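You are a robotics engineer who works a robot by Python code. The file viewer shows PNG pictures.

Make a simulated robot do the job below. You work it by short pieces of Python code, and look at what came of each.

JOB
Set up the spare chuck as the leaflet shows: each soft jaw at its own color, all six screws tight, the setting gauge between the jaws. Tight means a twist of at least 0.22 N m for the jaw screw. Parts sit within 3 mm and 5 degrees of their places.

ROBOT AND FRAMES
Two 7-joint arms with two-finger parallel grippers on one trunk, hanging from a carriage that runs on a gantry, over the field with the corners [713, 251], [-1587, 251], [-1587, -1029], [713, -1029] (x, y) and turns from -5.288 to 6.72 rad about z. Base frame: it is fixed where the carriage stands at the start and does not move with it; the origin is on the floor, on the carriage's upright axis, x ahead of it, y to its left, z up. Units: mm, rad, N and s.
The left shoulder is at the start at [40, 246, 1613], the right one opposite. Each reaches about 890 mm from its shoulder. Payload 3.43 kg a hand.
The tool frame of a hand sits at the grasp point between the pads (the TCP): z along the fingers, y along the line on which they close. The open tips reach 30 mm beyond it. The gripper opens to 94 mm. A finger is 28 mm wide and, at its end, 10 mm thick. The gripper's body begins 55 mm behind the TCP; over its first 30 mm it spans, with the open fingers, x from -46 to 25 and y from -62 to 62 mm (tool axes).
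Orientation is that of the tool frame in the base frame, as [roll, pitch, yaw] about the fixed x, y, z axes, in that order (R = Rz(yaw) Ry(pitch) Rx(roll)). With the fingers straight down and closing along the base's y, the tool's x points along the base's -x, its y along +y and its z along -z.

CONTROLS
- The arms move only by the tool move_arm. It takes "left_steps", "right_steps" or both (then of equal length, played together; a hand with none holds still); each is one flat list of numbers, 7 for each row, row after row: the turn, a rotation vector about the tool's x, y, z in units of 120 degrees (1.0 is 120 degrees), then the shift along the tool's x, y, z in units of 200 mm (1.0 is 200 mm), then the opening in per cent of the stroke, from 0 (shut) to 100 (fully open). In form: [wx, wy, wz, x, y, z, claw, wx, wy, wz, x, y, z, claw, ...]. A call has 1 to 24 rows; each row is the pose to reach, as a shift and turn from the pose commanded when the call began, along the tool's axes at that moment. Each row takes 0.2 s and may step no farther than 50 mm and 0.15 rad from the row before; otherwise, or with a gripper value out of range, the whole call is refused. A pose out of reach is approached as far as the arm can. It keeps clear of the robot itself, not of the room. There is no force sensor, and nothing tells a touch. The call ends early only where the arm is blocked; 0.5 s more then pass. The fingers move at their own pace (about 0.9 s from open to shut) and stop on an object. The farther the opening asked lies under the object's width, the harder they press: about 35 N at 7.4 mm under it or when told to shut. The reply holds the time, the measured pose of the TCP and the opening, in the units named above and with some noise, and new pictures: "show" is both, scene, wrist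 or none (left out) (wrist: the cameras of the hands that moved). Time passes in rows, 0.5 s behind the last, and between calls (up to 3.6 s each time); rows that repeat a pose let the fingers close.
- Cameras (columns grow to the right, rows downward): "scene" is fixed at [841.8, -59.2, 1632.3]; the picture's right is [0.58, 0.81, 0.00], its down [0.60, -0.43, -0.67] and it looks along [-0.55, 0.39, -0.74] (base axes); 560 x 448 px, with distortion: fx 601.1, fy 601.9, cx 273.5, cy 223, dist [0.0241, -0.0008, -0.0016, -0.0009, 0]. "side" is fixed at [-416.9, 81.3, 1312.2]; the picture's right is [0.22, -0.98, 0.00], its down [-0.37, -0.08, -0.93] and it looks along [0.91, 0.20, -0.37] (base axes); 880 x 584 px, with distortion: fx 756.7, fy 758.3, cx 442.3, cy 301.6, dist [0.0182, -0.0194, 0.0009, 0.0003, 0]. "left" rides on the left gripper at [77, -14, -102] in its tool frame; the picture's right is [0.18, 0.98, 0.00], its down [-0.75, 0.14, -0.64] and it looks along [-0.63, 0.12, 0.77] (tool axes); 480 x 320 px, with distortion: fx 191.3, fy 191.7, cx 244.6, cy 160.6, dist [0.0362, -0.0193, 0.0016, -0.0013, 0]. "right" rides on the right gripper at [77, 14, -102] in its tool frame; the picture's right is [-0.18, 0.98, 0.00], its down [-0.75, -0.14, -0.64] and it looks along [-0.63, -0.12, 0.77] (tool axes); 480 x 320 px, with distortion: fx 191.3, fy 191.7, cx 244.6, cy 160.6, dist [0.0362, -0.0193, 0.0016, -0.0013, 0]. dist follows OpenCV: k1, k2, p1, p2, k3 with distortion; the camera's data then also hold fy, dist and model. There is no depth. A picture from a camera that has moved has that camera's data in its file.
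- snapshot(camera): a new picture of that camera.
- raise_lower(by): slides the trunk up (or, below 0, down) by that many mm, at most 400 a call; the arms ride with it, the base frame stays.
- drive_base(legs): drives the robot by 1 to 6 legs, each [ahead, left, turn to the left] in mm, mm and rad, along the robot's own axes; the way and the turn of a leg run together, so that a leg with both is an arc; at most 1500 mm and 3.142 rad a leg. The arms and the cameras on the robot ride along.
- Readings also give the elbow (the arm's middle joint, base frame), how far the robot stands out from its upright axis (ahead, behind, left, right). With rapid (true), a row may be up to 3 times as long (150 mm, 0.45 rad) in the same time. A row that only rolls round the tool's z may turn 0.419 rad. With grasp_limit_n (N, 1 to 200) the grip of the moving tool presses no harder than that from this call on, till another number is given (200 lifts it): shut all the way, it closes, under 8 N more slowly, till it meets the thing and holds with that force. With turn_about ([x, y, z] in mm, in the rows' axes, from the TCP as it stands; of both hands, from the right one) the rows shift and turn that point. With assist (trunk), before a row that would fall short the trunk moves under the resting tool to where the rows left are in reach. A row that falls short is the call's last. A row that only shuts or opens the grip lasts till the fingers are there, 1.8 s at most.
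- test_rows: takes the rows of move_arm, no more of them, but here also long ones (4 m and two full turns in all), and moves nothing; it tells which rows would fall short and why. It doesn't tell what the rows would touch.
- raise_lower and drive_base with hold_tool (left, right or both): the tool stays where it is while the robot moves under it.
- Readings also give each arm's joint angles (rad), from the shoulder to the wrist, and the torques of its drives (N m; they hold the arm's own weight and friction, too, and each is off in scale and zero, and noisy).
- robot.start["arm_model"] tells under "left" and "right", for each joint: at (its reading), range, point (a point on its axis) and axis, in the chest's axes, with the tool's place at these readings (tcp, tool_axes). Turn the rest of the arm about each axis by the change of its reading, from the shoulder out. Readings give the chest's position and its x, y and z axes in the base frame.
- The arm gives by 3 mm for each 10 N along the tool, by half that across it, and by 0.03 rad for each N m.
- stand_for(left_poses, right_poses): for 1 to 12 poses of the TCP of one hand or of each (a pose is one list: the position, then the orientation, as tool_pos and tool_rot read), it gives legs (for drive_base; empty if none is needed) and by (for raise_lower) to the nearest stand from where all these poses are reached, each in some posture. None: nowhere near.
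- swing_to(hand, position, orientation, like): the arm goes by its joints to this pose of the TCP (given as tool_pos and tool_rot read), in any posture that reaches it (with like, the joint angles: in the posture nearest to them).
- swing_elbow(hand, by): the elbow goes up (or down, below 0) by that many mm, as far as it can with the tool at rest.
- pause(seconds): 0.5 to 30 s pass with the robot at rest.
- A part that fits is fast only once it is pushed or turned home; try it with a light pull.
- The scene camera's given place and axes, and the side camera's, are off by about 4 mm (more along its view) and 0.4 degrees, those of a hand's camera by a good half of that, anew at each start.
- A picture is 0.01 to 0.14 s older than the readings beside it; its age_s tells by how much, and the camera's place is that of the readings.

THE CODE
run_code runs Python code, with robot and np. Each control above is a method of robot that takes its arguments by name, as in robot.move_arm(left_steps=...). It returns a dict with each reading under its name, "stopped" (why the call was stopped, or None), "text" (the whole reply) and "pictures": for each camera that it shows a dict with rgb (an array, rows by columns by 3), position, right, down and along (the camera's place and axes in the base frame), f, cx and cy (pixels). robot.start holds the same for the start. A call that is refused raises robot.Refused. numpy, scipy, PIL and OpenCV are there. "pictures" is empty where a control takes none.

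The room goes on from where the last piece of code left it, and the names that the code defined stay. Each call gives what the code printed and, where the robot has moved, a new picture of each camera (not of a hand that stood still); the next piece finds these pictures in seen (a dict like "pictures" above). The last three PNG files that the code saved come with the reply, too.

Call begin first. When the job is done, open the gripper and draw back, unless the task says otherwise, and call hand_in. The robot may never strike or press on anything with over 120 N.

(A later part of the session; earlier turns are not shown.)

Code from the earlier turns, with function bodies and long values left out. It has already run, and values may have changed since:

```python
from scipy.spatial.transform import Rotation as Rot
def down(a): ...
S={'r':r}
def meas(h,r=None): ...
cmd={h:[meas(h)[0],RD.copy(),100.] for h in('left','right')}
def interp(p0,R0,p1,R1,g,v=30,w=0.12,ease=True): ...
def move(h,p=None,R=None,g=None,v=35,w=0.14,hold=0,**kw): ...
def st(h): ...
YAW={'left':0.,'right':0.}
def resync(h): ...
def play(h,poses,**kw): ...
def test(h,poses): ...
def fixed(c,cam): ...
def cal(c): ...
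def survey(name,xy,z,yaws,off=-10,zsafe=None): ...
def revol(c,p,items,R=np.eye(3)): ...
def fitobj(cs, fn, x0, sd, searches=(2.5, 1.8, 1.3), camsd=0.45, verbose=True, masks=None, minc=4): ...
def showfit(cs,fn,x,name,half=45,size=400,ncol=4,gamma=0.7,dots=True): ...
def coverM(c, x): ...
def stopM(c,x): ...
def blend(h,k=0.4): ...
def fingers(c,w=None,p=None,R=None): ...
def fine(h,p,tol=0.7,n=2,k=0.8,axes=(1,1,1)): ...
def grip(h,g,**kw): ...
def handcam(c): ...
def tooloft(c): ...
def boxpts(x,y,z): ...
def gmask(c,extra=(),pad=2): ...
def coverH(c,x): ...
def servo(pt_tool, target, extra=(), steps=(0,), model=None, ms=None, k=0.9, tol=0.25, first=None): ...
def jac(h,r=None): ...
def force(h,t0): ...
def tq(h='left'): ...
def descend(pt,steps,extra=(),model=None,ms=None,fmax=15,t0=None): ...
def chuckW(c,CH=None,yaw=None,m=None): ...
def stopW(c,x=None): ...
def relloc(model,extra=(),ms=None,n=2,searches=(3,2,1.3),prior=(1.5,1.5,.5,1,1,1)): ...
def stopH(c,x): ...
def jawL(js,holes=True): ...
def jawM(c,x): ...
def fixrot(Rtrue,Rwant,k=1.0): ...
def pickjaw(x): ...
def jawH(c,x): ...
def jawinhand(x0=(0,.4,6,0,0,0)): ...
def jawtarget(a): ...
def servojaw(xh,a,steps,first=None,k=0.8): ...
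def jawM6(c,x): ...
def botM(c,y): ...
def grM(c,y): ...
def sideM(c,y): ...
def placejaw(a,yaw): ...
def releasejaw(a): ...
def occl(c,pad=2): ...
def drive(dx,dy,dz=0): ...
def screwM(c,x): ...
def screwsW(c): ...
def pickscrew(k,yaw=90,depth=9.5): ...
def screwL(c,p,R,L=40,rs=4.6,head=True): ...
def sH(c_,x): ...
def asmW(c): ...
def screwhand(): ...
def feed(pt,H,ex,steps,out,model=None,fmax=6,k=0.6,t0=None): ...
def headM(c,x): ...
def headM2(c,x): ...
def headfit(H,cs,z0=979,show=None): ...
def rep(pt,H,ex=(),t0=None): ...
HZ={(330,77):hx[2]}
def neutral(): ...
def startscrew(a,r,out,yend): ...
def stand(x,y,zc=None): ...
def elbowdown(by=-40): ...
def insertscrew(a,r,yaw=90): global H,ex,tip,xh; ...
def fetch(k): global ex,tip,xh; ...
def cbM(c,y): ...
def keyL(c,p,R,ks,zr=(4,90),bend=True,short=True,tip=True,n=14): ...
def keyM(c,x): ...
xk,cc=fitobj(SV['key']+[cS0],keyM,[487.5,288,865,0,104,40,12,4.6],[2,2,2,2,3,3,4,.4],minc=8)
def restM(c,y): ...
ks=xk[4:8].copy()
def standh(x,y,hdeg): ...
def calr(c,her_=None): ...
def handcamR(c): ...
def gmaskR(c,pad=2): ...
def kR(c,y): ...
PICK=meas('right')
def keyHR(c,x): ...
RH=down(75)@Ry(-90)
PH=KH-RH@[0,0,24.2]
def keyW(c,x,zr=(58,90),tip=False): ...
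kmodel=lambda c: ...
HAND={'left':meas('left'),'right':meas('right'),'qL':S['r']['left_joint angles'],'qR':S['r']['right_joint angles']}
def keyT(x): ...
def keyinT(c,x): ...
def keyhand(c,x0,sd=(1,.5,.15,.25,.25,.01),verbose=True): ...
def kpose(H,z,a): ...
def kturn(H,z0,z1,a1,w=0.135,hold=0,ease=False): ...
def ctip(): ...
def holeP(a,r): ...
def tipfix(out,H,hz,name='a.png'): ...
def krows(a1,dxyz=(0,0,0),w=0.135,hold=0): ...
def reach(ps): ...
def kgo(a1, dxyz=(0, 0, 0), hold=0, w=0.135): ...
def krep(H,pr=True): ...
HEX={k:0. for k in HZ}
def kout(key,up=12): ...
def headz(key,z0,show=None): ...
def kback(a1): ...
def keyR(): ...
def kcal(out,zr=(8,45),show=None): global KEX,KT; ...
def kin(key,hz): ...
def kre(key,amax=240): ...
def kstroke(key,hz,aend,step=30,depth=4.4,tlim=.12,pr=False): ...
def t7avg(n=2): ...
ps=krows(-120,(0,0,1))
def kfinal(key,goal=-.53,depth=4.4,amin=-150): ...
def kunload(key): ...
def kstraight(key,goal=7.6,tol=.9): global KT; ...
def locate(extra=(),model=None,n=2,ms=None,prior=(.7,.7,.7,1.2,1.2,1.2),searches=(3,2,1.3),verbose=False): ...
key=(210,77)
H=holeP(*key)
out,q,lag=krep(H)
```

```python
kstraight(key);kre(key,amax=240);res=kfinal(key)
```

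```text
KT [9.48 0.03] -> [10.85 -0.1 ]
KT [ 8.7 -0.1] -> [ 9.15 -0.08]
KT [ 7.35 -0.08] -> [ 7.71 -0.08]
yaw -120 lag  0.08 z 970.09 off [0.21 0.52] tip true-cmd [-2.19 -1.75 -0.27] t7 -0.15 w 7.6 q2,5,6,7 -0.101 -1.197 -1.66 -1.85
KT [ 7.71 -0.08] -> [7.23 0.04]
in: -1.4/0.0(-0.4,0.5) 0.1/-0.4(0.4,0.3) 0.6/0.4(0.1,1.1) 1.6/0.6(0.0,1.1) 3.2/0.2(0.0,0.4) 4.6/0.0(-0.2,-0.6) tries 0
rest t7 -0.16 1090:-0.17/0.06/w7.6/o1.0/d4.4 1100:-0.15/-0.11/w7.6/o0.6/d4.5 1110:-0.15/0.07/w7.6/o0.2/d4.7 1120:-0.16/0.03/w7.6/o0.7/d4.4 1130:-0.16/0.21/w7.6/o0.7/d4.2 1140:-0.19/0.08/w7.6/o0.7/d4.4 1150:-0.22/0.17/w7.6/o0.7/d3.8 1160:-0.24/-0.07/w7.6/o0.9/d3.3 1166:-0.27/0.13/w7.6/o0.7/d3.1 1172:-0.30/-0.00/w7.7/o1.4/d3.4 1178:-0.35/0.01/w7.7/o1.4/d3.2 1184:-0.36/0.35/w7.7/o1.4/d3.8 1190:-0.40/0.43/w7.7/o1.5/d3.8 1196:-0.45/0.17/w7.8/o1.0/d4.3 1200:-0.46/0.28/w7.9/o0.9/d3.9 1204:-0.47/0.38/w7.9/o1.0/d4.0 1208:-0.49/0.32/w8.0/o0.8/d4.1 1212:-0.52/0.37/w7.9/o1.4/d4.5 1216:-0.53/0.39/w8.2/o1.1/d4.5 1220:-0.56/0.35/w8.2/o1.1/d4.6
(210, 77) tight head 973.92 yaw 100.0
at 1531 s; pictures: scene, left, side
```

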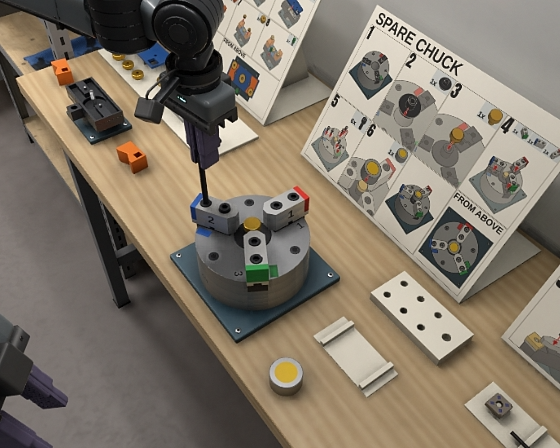

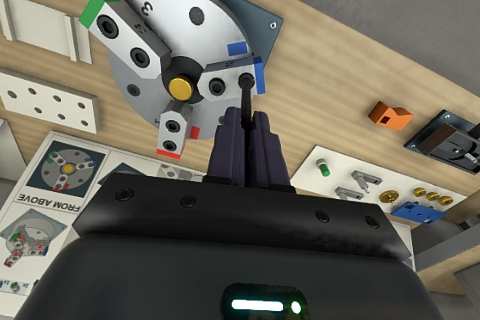

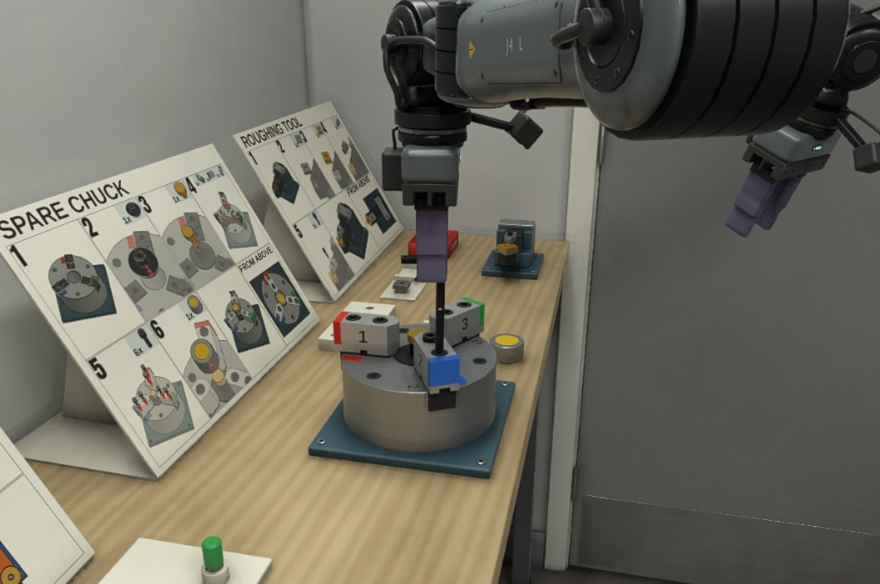

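```python
kunload(key);kstraight(key);out=kout(key);kcal(out)
move('left',*kpose(H,990,YAW['left']),v=6)
key=(210,45);H=holeP(*key)
move('left',*kpose(H,990,YAW['left']),v=12)
print(kback(240),YAW)
kin(key,HZ[key]);why=kstroke(key,HZ[key],-120)
```

```text
unloaded after 4 t7 -0.17 w 7.7
KT [7.23 0.04] -> [ 6.18 -0.08]
KT [ 6.03 -0.08] -> [ 6.21 -0.07]
KT [ 6.93 -0.07] -> [ 7.11 -0.1 ]
yaw  105 lag -0.19 z 968.35 off [-0.47  0.29] tip true-cmd [-0.71 -1.47  1.46] t7 -0.13 w 7.7 q2,5,6,7 0.113 0.258 -1.587 1.033
KT [ 7.11 -0.1 ] -> [ 8.67 -0.12]
True {'left': np.float64(240.0), 'right': np.float64(49.94270422048692)}
KT [ 8.67 -0.12] -> [ 9.34 -0.12]
in: -1.5/0.0(0.3,-0.4) -0.5/0.2(0.3,-0.2) 1.5/-0.6(-0.2,0.4) 2.6/-0.5(-0.2,0.4) 4.2/-0.9(-0.2,0.5) tries 0
t7 [-0.12, -0.19, -0.19, -0.12, -0.19, -0.11, -0.18, -0.12, -0.19, -0.12, -0.19, -0.19]
max off 0.7 depth 2.6..4.8 last lag 0.01
(210, 45) end turned 360 total 360.0 head 977.26 yaw -120.0
at 1565 s; pictures: scene, left, side
```

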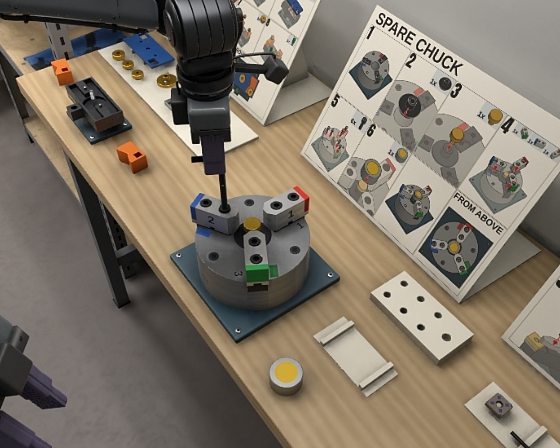

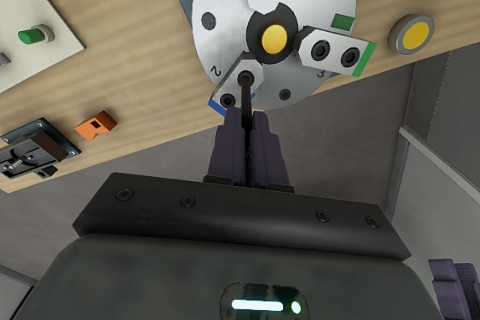

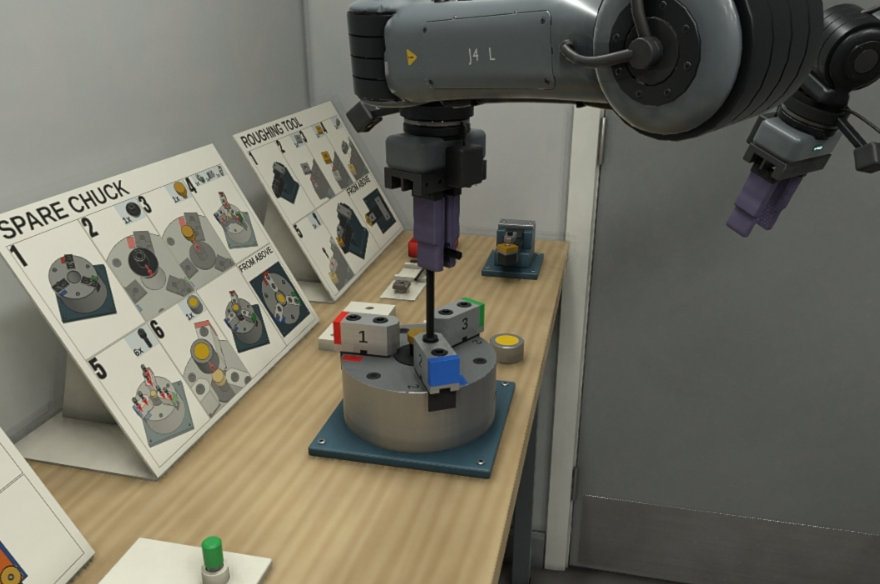

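```python
for i in range(2):
    kre(key);why=kstroke(key,HZ[key],-120,step=lambda z:30 if z>974.55 else 15)
    if why!='end': break
```

```text
KT [ 9.34 -0.12] -> [ 9.14 -0.03]
in: -1.7/0.0(-0.4,0.3) -0.6/0.2(-0.4,0.2) 0.4/0.3(-0.4,0.2) 0.6/1.3(0.0,0.1) 1.2/0.7(-0.0,0.7) 2.3/0.8(0.3,0.4) 3.3/0.9(0.4,0.5) 4.5/0.9(0.2,0.5) tries 1
t7 [-0.1, -0.18, -0.2, -0.18, -0.11, -0.16, -0.17, -0.19, -0.17, -0.11, -0.17, -0.17]
max off 1.0 depth 4.0..5.0 last lag -0.16
(210, 45) end turned 360 total 720.0 head 975.76 yaw -120.0
KT [ 9.14 -0.03] -> [9.61 0.02]
in: -1.5/0.0(-0.1,0.4) -0.2/-0.1(0.0,-0.0) 0.6/0.2(0.0,0.3) 1.0/1.0(0.3,0.2) 3.0/0.2(-0.2,-0.2) 4.1/0.4(-0.0,-0.4) tries 0
t7 [-0.16, -0.18, -0.14, -0.19, -0.16, -0.17, -0.2, -0.18, -0.11, -0.1, -0.14, -0.17, -0.16, -0.2]
max off 0.8 depth 3.4..5.5 last lag -0.16
(210, 45) end turned 360 total 1080.0 head 974.26 yaw -120.0
at 1633 s; pictures: scene, side
```

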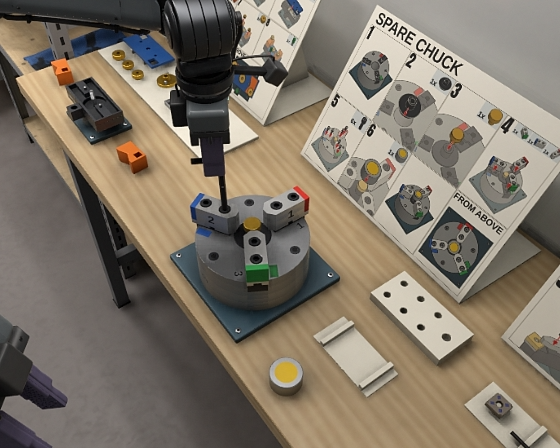

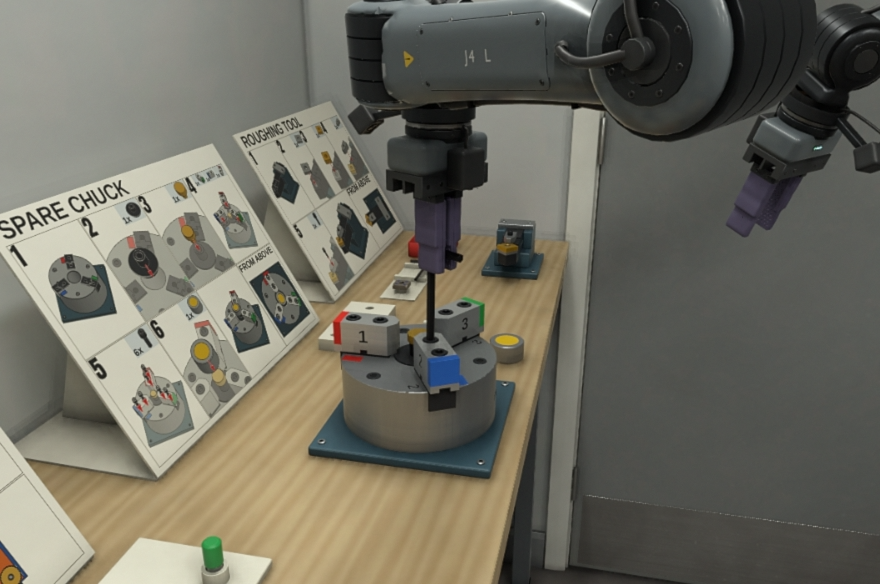

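```python
kstraight(key);kre(key,amax=240);res=kfinal(key)
```

```text
KT [9.61 0.02] -> [10.09 -0.08]
KT [ 8.86 -0.08] -> [ 9.09 -0.11]
KT [ 7.26 -0.11] -> [ 7.38 -0.11]
yaw -120 lag  0.06 z 970.12 off [0.1  0.31] tip true-cmd [-2.23 -1.2   0.03] t7 -0.16 w 7.7 q2,5,6,7 -0.108 -1.211 -1.681 -1.817
KT [ 7.38 -0.11] -> [ 6.89 -0.08]
in: -1.1/0.0(-0.1,0.0) -0.1/0.2(0.1,-0.1) 0.6/0.7(-0.1,0.4) 1.0/1.5(-0.1,0.4) 0.6/1.7(0.2,0.5) 1.7/0.1(0.6,0.5) 2.9/0.0(0.7,0.5) 3.8/0.4(0.4,0.4) tries 2
rest t7 -0.10 1090:-0.13/-0.04/w7.7/o0.6/d4.3 1100:-0.09/-0.01/w7.7/o0.5/d4.2 1110:-0.18/-0.05/w7.7/o0.4/d4.1 1120:-0.17/-0.15/w7.7/o0.5/d4.5 1130:-0.14/0.11/w7.7/o0.2/d4.4 1140:-0.17/0.01/w7.7/o0.4/d3.5 1150:-0.15/-0.14/w7.7/o0.3/d3.4 1160:-0.17/0.06/w7.7/o0.3/d3.5 1170:-0.13/0.00/w7.7/o0.3/d4.1 1180:-0.17/0.04/w7.7/o0.3/d4.4 1190:-0.22/-0.03/w7.7/o0.2/d4.5 1200:-0.20/-0.09/w7.7/o0.5/d4.5 1210:-0.28/0.00/w7.7/o0.9/d4.2 1216:-0.35/0.29/w7.7/o1.0/d4.4 1222:-0.35/0.17/w7.8/o1.1/d4.6 1228:-0.42/0.46/w7.8/o0.9/d4.6 1232:-0.43/0.55/w7.8/o1.2/d4.7 1236:-0.44/0.52/w8.0/o0.6/d4.9 1240:-0.46/0.30/w8.1/o0.6/d4.7 1244:-0.50/0.58/w8.3/o0.7/d4.6 1248:-0.52/0.52/w8.1/o0.4/d4.6 1252:-0.56/0.50/w8.3/o0.7/d4.7
(210, 45) tight head 973.54 yaw 68.0
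at 1693 s; pictures: scene, left, side
```

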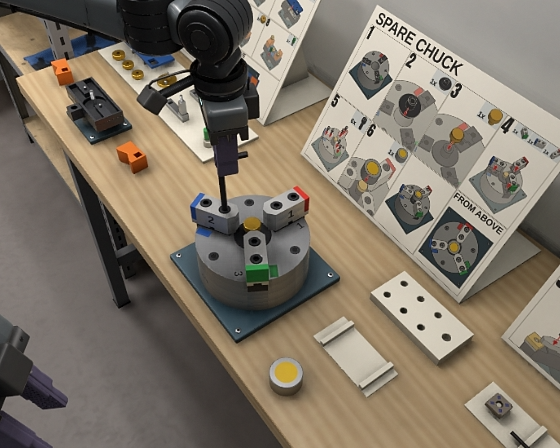

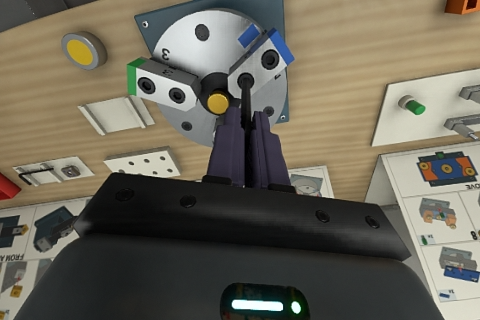

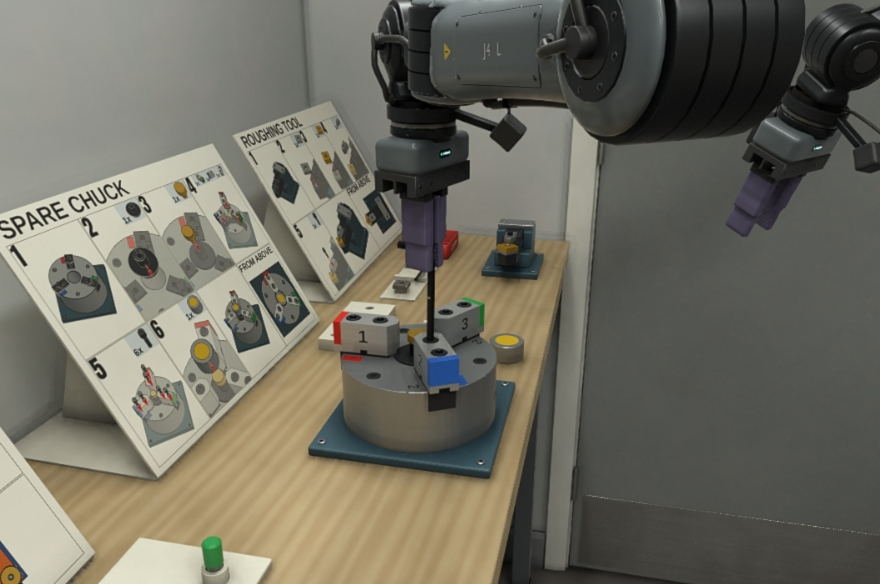

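```python
def ksample(n=10,vis=4):
    T=[];L=[];V=[];W=[]
    for i in range(n):
        S['r']=robot.pause(seconds=.5);T.append(tq()[6]);W.append(S['r']['left_gripper_width'])
        L.append(np.degrees(Rot.from_matrix(meas('left')[1]@cmd['left'][1].T).as_rotvec()[2]))
        if i<vis: V.append(krep(H,False)[2])
    print('yaw %.1f t7 %.3f(%.3f) lag read %.3f(%.3f) lag vis %.3f(%.3f) w %.2f'%(YAW['left'],np.mean(T),np.std(T),np.mean(L),np.std(L),np.mean(V),np.std(V),np.mean(W)))
    return np.mean(T),np.mean(L),np.mean(V)
D=[ksample()]
for i in range(5):
    kgo(YAW['left']+1.2,hold=1);D.append(ksample())
    if D[-1][0]>-.16: break
D=np.array(D)
print('rad per Nm: read',-np.radians(np.polyfit(D[:,0],D[:,1],1)[0]),'vis',-np.radians(np.polyfit(D[:,0],D[:,2],1)[0]))
```

```text
yaw 68.0 t7 -0.527(0.025) lag read 0.445(0.000) lag vis 0.503(0.002) w 8.24
yaw 69.2 t7 -0.482(0.026) lag read 0.322(0.023) lag vis 0.368(0.001) w 8.30
yaw 70.4 t7 -0.377(0.037) lag read 0.303(0.046) lag vis 0.319(0.004) w 7.80
yaw 71.6 t7 -0.280(0.034) lag read 0.054(0.000) lag vis 0.103(0.003) w 7.70
yaw 72.8 t7 -0.175(0.036) lag read 0.057(0.000) lag vis 0.040(0.002) w 7.70
yaw 74.0 t7 -0.141(0.029) lag read -0.226(0.000) lag vis -0.197(0.002) w 7.70
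rad per Nm: read 0.0251031180613637 vis 0.02699862718345394
at 1726 s; pictures: scene, left, side
```

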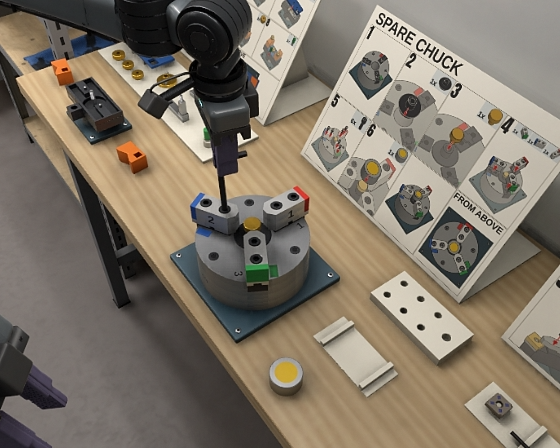

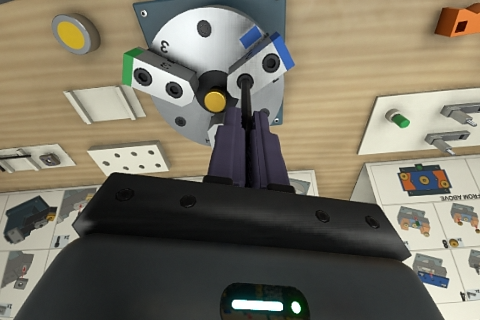

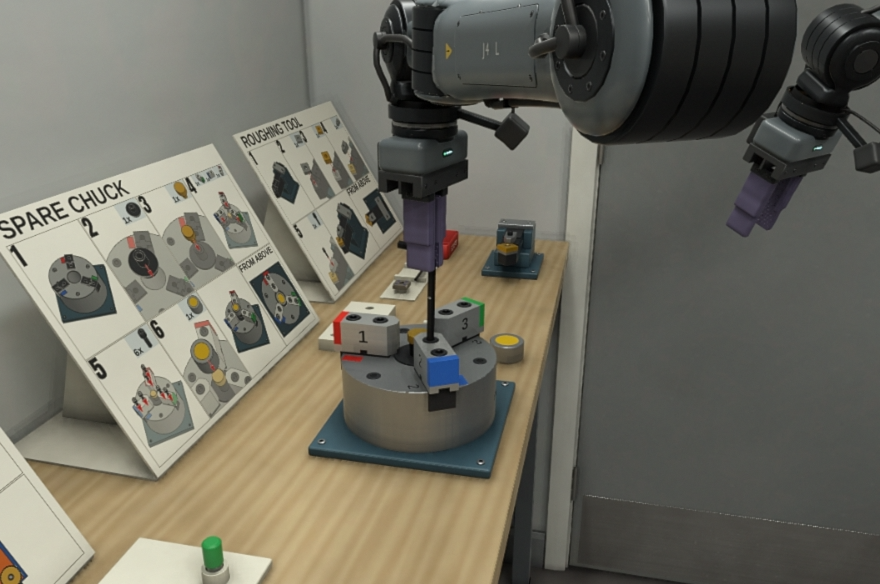

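```python
def kcheck(key,amax=180,goal=-.52):
    H=holeP(*key);a=amax-((amax-(HEX[key]-.7))%60)
    move('left',*kpose(H,990,YAW['left']),v=12);assert kback(a);kin(key,HZ[key])
    m0=t7avg(3).mean();log=[];a0=YAW['left']
    for i in range(14):
        assert kgo(YAW['left']-2,hold=1);m=t7avg(3).mean();log.append('%d:%.2f/w%.1f'%(a0-YAW['left'],m,S['r']['left_gripper_width']))
        if m<goal or S['r']['left_gripper_width']>8.8: break
    print(key,'rest %.2f'%m0,' '.join(log));kunload(key);return m
out=kout(key);kcal(out)
move('left',*kpose(H,990,YAW['left']),v=6)
key=(210,77);H=holeP(*key);print(HEX,HZ)
kcheck(key,240);out=kout(key);kcal(out)
```

```text
KT [ 6.89 -0.08] -> [ 5.97 -0.01]
{(330, 77): np.float64(51.49999999999994), (330, 45): np.float64(45.5), (90, 77): np.float64(44.699999999999996), (90, 45): np.float64(41.5), (210, 77): np.float64(45.500000000000014), (210, 45): np.float64(14.700000000000017)} {(330, 77): 974.0541666666667, (330, 45): np.float64(973.6941418187494), (90, 77): np.float64(973.7337729183001), (90, 45): np.float64(973.7846408041592), (210, 77): np.float64(973.9156707037619), (210, 45): np.float64(973.5444425786345)}
KT [ 5.97 -0.01] -> [6.58 0.02]
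in: -1.7/0.0(0.1,-0.5) -0.4/-0.1(0.6,0.3) 0.0/0.7(0.4,0.6) -0.1/2.0(0.4,0.5) 0.0/1.1(0.5,0.3) 0.9/1.4(-0.8,0.0) 1.9/0.2(0.5,1.0) 2.3/1.1(0.5,1.1) 3.6/0.9(0.4,1.1) tries 2
(210, 77) rest -0.15 2:-0.30/w7.7 4:-0.45/w8.1 6:-0.53/w8.3
unloaded after 4 t7 -0.17 w 7.6
KT [6.58 0.02] -> [6.76 0.07]
at 1761 s; pictures: scene, left, side
```

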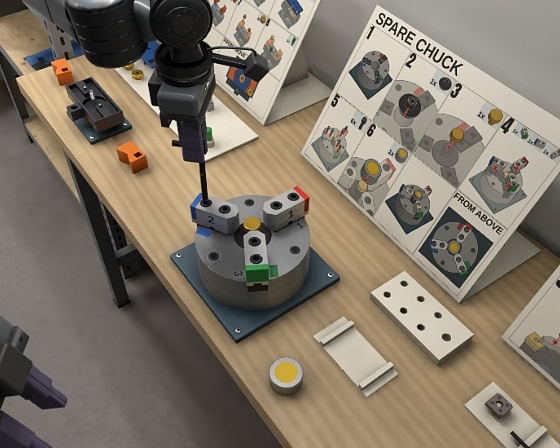

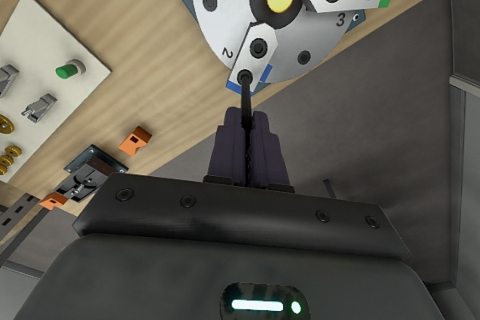

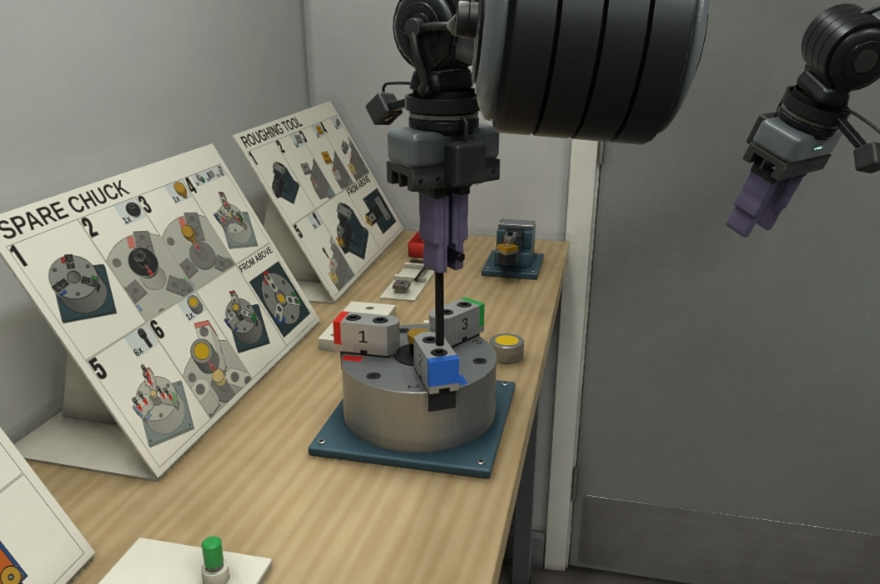

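```python
move('left',*kpose(H,1010,YAW['left']),v=8)
assert kback(150)
stand(260,-12);cmd['left'][1]=down(YAW['left'])
key=(90,77);H=holeP(*key)
move('left',*kpose(H,1005,YAW['left']),v=15)
kcheck(key,120);out=kout(key);kcal(out)
```

```text
[257.9, -11.1, 0.85] [258.7, -13.1, 1626.7] [-780.0, 1.0]
KT [6.76 0.07] -> [7.33 0.17]
in: -2.5/0.0(0.4,-0.1) -0.3/-1.1(-0.7,-0.0) -0.2/0.1(-0.8,-0.1) -0.2/1.2(-0.3,0.2) -0.0/2.3(-0.1,0.5) -0.2/1.3(-1.1,1.0) -0.0/1.0(-0.0,0.6) 0.1/2.1(0.0,0.8) 3.2/-1.9(-0.1,-0.2) 3.9/-1.5(-0.2,-0.0) tries 3
(90, 77) rest -0.16 2:-0.23/w7.6 4:-0.46/w7.9 6:-0.52/w8.1 8:-0.57/w8.2
unloaded after 4 t7 -0.21 w 7.9
KT [7.33 0.17] -> [ 7.27 -0.16]
at 1800 s; pictures: scene, right, left, side
```

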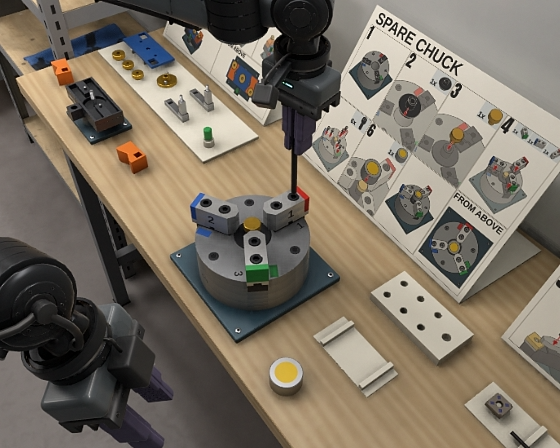

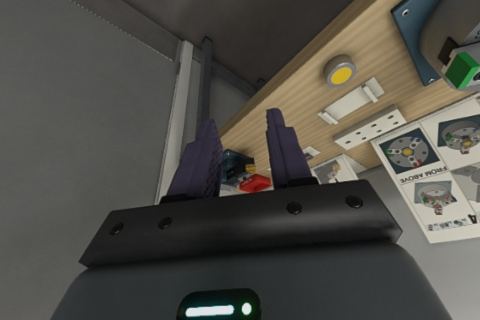

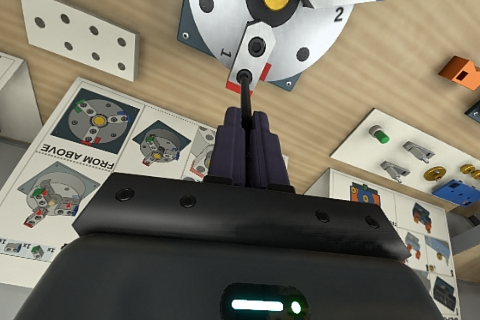

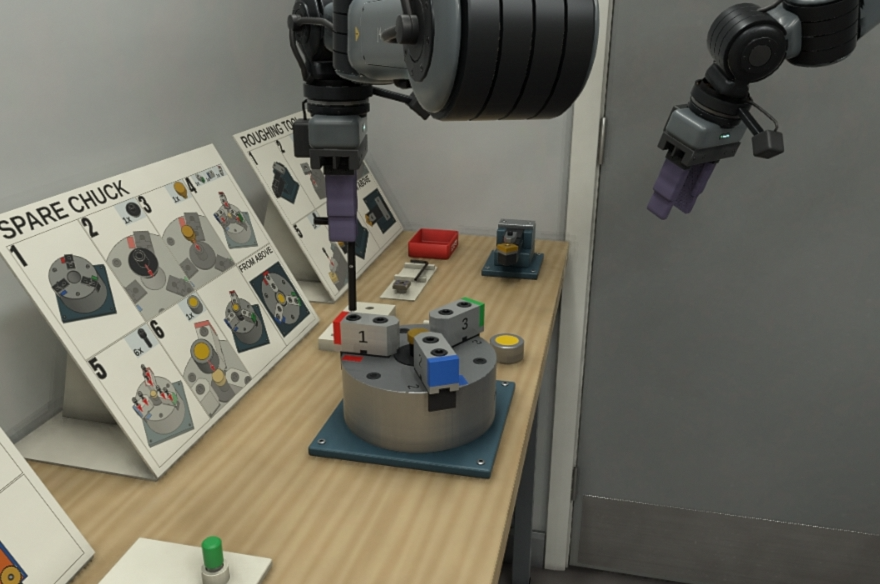

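```python
move('left',*kpose(H,1010,YAW['left']),v=8)
stand(327,-100);cmd['left'][1]=down(YAW['left'])
key=(330,77);H=holeP(*key)
move('left',*kpose(H,1005,YAW['left']),v=15)
kcheck(key,240);kstraight(key);out=kout(key);kcal(out)
move('left',*kpose(H,1005,YAW['left']),v=8)
print(HAND);print(PICK);print(xk,ks)
```

```text
[327.5, -99.7, 0.857] [328.2, -99.6, 1627.2] [-780.0, 1.0]
KT [ 7.27 -0.16] -> [ 7.13 -0.15]
in: -1.5/0.0(0.1,0.2) -0.3/0.1(-0.6,-0.5) 0.5/0.5(0.2,0.1) 1.5/0.6(0.1,0.1) 2.9/0.5(-0.0,0.1) 3.8/0.7(-0.1,0.1) tries 0
(330, 77) rest -0.16 2:-0.20/w7.9 4:-0.40/w8.0 6:-0.48/w8.1 8:-0.53/w8.2
unloaded after 4 t7 -0.18 w 7.5
KT [ 7.13 -0.15] -> [ 7.18 -0.02]
KT [ 7.18 -0.02] -> [ 7.41 -0.07]
{'left': (array([ 540.2,  290. , 1085.6]), array([[ 0.97, -0.26,  0.01],
       [-0.26, -0.97,  0.  ],
       [ 0.01, -0.  , -1.  ]])), 'right': (array([ 543.6,  265.9, 1010.6]), array([[ 0.  , -0.97,  0.26],
       [-0.  ,  0.26,  0.97],
       [-1.  , -0.  , -0.  ]])), 'qL': [-0.051, 0.056, -0.648, 1.778, 0.101, -1.7, 2.578], 'qR': [0.15, 0.068, -1.806, 0.719, 1.335, 0.106, 0.951]}
(array([527.9, 289.3, 888.7]), array([[-1.  ,  0.  ,  0.  ],
       [ 0.  ,  1.  ,  0.01],
       [-0.  ,  0.01, -1.  ]]))
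[487.87 288.46 864.25  -0.01 103.88  39.71  13.24   4.39] [103.88  39.71  13.24   4.39]
at 1832 s; pictures: scene, right, left, side
```

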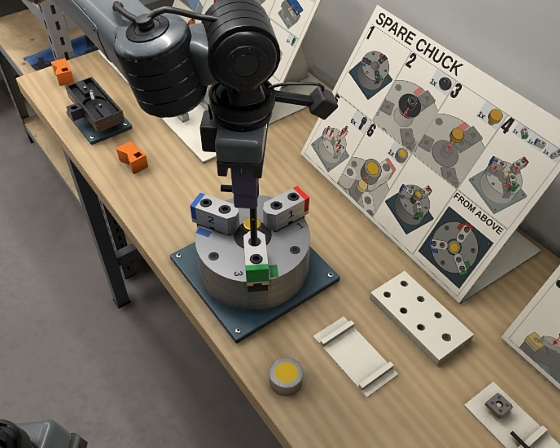

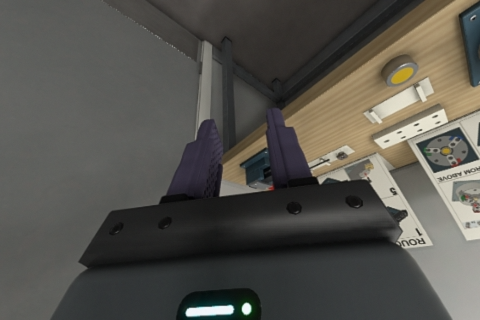

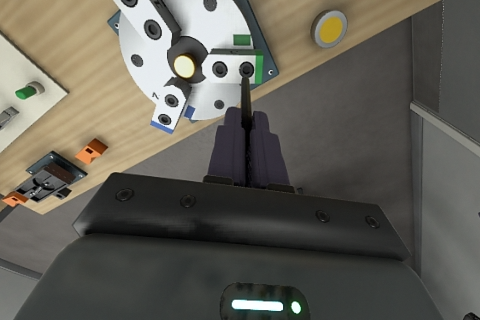

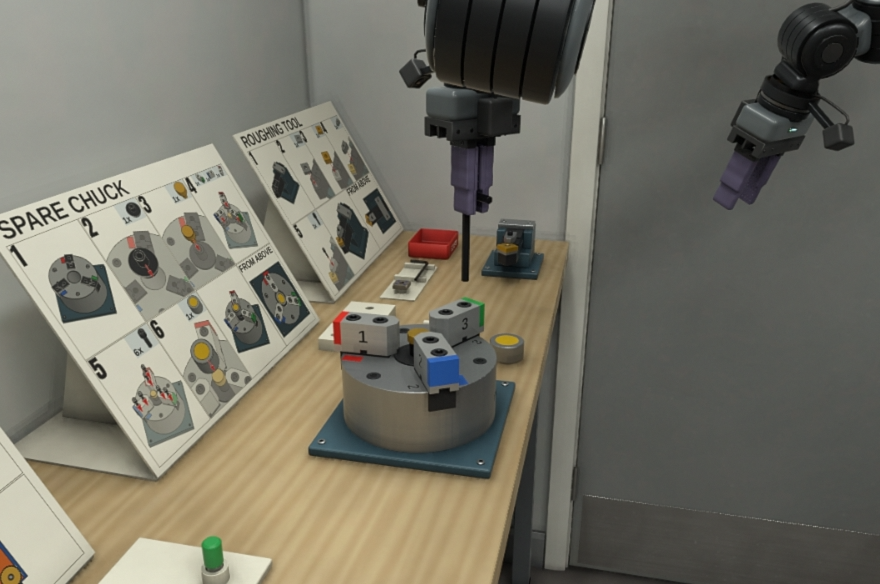

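```python
import linecache
ks_=[k for k in linecache.cache if k.startswith('code')]
ks_.sort(key=lambda s:int(s[4:]))
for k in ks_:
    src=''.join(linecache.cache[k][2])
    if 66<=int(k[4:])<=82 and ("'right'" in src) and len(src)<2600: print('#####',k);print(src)
print(cmd,YAW)
```

```text
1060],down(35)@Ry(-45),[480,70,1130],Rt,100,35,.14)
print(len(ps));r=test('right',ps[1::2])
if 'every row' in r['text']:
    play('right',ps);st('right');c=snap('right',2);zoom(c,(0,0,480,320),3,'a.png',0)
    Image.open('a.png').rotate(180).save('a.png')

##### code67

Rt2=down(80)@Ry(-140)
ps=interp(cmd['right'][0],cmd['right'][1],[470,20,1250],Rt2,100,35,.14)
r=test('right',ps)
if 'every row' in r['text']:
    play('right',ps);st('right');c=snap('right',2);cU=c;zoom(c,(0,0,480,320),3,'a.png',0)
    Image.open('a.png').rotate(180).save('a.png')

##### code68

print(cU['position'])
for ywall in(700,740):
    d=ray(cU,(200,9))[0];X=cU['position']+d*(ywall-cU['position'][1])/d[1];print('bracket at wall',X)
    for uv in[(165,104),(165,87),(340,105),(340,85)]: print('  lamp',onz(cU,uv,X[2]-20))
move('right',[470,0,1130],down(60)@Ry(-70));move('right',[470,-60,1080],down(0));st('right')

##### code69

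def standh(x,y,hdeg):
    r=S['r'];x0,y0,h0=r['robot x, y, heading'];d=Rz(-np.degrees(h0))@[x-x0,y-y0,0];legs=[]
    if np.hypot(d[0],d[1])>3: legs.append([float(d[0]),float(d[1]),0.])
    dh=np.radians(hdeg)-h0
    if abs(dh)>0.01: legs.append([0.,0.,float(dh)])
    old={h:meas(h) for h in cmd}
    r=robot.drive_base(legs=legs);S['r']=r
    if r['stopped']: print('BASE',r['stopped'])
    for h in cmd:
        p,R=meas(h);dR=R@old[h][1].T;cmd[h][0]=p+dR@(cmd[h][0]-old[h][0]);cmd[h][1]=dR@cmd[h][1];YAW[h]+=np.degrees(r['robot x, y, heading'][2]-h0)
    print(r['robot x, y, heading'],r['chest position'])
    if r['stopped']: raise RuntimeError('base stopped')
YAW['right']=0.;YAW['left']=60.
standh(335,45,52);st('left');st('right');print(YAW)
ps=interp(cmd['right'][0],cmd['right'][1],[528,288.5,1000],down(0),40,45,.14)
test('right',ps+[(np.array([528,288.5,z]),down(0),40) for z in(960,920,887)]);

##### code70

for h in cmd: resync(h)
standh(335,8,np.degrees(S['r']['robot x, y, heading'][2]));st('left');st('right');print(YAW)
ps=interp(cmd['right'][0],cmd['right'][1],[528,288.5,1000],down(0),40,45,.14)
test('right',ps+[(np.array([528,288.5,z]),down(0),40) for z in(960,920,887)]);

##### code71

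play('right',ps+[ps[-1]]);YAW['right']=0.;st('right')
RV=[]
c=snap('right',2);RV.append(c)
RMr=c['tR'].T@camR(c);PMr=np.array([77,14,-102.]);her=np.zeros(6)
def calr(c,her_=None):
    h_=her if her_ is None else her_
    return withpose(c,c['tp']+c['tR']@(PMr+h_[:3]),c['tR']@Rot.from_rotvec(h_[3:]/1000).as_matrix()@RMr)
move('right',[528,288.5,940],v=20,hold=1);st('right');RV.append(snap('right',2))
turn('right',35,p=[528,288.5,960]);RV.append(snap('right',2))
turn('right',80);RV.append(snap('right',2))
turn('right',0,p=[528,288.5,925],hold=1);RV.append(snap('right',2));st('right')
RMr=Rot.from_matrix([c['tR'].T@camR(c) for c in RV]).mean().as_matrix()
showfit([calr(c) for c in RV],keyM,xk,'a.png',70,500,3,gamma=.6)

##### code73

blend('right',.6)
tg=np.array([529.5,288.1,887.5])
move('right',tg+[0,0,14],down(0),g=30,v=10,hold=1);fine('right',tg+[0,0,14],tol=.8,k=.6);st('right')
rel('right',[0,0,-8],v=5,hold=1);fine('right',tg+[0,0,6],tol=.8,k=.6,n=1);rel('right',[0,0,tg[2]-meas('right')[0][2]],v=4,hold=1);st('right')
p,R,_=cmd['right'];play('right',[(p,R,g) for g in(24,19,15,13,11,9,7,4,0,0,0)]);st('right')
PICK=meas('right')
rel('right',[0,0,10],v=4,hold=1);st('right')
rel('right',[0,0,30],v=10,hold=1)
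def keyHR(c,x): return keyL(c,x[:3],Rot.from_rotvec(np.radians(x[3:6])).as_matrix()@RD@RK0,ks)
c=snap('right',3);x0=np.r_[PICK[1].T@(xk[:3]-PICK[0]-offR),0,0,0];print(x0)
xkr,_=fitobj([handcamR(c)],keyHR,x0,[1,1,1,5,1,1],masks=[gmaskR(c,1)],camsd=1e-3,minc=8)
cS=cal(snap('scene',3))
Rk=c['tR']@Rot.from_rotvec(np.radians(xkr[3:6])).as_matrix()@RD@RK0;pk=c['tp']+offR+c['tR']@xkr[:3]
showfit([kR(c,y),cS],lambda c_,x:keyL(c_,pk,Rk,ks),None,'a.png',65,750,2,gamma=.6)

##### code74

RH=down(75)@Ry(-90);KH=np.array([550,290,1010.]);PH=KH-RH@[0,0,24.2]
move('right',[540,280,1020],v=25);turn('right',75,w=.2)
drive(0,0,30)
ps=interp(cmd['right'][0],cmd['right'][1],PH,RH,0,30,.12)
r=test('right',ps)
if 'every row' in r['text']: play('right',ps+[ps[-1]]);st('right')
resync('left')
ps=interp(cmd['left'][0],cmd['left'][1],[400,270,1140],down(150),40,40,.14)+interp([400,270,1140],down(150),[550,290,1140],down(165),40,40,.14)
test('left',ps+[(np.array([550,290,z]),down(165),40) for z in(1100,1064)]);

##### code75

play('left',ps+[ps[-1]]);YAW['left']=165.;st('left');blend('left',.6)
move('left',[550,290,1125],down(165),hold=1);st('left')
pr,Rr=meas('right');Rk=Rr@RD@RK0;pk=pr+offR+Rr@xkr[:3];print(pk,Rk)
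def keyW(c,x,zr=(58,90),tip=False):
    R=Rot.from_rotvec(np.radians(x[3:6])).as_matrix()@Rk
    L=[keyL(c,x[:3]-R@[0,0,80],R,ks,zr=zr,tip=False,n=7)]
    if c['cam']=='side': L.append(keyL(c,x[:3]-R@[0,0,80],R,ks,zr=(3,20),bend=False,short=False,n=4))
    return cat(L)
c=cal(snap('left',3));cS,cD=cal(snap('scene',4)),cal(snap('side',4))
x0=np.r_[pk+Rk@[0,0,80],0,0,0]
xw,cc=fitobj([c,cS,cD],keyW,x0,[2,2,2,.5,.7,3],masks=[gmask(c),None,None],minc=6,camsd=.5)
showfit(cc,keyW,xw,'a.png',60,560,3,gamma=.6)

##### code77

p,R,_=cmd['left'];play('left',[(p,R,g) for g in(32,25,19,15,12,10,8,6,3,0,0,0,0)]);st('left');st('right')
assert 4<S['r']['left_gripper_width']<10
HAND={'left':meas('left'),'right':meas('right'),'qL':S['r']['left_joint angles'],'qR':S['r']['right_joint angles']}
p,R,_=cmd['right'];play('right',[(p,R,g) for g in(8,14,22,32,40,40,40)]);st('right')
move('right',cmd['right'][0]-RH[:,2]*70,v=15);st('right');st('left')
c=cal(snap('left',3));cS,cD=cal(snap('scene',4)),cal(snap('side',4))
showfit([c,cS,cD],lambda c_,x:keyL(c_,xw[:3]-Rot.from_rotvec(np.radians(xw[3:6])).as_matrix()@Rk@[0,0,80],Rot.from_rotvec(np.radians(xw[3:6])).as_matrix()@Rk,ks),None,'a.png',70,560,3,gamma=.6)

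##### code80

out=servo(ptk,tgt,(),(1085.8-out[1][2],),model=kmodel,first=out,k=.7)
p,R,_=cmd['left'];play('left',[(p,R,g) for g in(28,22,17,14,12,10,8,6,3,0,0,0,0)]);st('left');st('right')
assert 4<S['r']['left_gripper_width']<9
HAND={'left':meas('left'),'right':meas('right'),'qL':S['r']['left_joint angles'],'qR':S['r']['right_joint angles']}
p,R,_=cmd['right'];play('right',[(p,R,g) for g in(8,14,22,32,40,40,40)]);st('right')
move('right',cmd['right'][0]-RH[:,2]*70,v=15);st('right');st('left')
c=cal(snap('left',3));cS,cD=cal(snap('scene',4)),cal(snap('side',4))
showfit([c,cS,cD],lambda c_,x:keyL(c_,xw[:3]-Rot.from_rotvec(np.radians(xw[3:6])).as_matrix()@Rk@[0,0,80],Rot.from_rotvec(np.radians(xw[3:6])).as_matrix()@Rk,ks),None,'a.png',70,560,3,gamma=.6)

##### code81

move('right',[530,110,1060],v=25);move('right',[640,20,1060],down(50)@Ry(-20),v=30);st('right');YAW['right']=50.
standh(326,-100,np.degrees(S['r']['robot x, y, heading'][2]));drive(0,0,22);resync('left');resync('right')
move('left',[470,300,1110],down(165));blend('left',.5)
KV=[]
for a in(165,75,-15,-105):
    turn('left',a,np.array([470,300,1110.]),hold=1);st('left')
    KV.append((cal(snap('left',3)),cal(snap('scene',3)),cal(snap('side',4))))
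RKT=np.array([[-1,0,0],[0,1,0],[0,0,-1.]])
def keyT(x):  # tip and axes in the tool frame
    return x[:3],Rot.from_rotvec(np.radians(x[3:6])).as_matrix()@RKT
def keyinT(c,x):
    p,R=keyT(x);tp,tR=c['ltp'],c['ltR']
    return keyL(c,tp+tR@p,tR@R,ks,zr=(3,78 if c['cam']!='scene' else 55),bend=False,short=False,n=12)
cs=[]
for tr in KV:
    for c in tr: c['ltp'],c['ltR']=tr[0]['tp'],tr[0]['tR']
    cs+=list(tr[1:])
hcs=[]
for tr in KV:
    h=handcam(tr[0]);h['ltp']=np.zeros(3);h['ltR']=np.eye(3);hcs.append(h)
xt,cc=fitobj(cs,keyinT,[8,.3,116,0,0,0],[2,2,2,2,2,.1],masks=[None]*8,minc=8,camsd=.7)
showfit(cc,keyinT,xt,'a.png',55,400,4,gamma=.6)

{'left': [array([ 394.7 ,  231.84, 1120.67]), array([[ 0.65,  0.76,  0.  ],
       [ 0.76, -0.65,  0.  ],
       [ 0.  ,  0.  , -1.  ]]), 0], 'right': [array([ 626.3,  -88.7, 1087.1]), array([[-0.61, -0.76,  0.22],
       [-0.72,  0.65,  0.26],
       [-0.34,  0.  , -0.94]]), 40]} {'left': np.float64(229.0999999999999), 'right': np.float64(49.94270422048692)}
at 1832 s; pictures: none, as the robot has not moved
```

```python
move('left',*kpose(np.array([400,200,0.]),1050,YAW['left']),v=15)
assert kback(165)
drive(0,0,-28)
stand(341,7)
cmd['left'][1]=down(165);resync('right');st('left');st('right')
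ps=interp(cmd['right'][0],cmd['right'][1],[530,110,1060],RH,40,30,.12)+interp([530,110,1060],RH,PH-RH[:,2]*70,RH,40,25,.12)
r=test('right',ps[1::2]+[ps[-1]])
```

```text
STOPPED None t: 1833.6
left_tool_pos: [395.2, 198.9, 1157.7]
left_tool_rot: [-3.131, 0.002, 0.87]
left_gripper_width: 7.5
left_joint angles: [0.234, 0.581, -1.286, 2.11, 1.452, -1.955, 3.023]
left_joint torques: [7.22, 2.63, 3.23, 7.26, 0.01, 0.03, -0.1]
left_elbow: [95.4, 256.2, 1336.8]
left hand out of reach, approached as far as the arm can: row 5 (row 5: joint 5, 7 at its end (1 is at the shoulder); short by 5.0 mm and 0.0 rad)
right_tool_pos: [626.9, -90.0, 1086.6]
right_tool_rot: [3.141, 0.352, -2.262]
right_gripper_width: 37.8
right_joint angles: [-0.197, 1.005, -1.134, 2.189, 0.353, -1.065, 1.004]
right_joint torques: [0.49, 7.66, 2.38, 7.64, 0.49, 0.12, 0.01]
right_elbow: [725.1, -429.9, 1419.7]
left joints allow a turn about the tool's z of: [2.967, 0.0]
trunk travel left (down, up): [-780.0, 1.0]
robot x, y, heading: [327.8, -100.1, 0.857]
stands out: [373.0, 94.0, 479.0, 593.0]
chest position: [328.6, -100.1, 1626.8]
chest axes: [[0.6556, 0.7551, -0.0001], [-0.7551, 0.6556, -0.0001], [0.0, 0.0001, 1.0]]
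Traceback (most recent call last):
  File "code122", line 1, in <module>
    move('left',*kpose(np.array([400,200,0.]),1050,YAW['left']),v=15)
    ~~~~^^^^^^^^^^^^^^^^^^^^^^^^^^^^^^^^^^^^^^^^^^^^^^^^^^^^^^^^^^^^^
  File "code5", line 44, in move
    return play(h,ps,**kw)
  File "code12", line 12, in play
    print('STOPPED',r['stopped'],r['text']); resync(h); raise RuntimeError('stopped')
                                                        ^^^^^^^^^^^^^^^^^^^^^^^^^^^^^
RuntimeError: stopped
at 1834 s; pictures: scene, left, side
```

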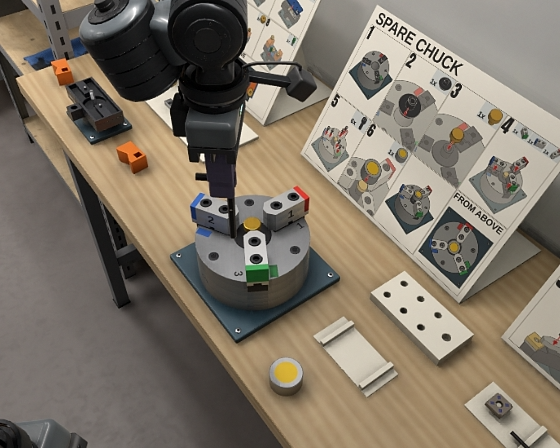

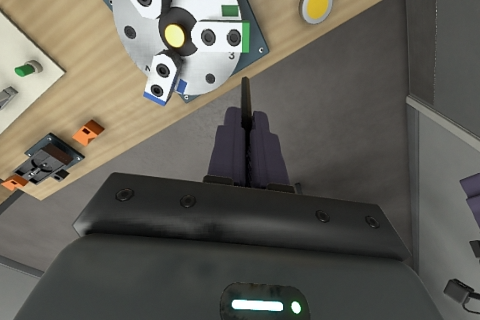

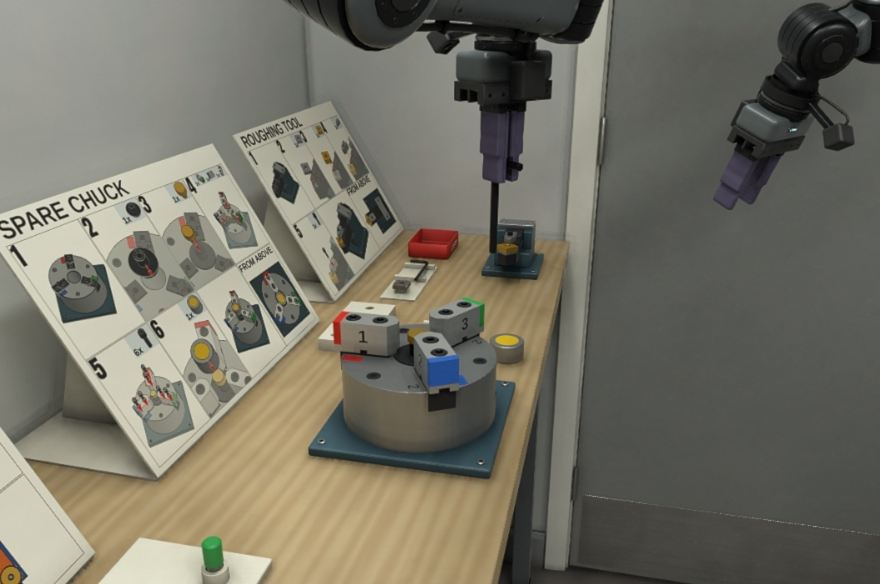

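```python
ps=interp(cmd['left'][0],cmd['left'][1],[405,205,1158],down(165),0,30,.12)
assert reach(ps);play('left',ps+[ps[-1]]);YAW['left']=165.
drive(0,0,-28)
stand(341,7)
cmd['left'][1]=down(165);resync('right');st('left');st('right')
ps=interp(cmd['right'][0],cmd['right'][1],[530,110,1060],RH,40,30,.12)+interp([530,110,1060],RH,PH-RH[:,2]*70,RH,40,25,.12)
r=test('right',ps[1::2]+[ps[-1]])
```

```text
[327.8, -100.1, 0.857] [326.2, -100.3, 1600.1] [-752.0, 29.0]
[341.4, 8.1, 0.853] [341.3, 6.9, 1599.9] [-753.0, 28.0]
left p [ 416.   311.4 1128.6] d [-1.   0.  -1.2] erot(mrad) [-2.8 -0.3 -1.2] yaw 164.9 w 7.5 q [-0.045, 0.457, -0.899, 2.122, 1.012, -1.859, 1.991] tq [6.02, 1.65, 2.26, 8.08, -0.04, 0.1, -0.17]
right p [ 639.6   17.3 1058.4] d [0. 0. 0.] erot(mrad) [0. 0. 0.] yaw 50.4 w 37.8 q [-0.199, 1.004, -1.134, 2.183, 0.351, -1.063, 1.005] tq [1.39, 7.35, 1.78, 7.45, 0.42, 0.17, -0.01]
every row is in reach
at 1840 s; pictures: scene, right, left, side
```

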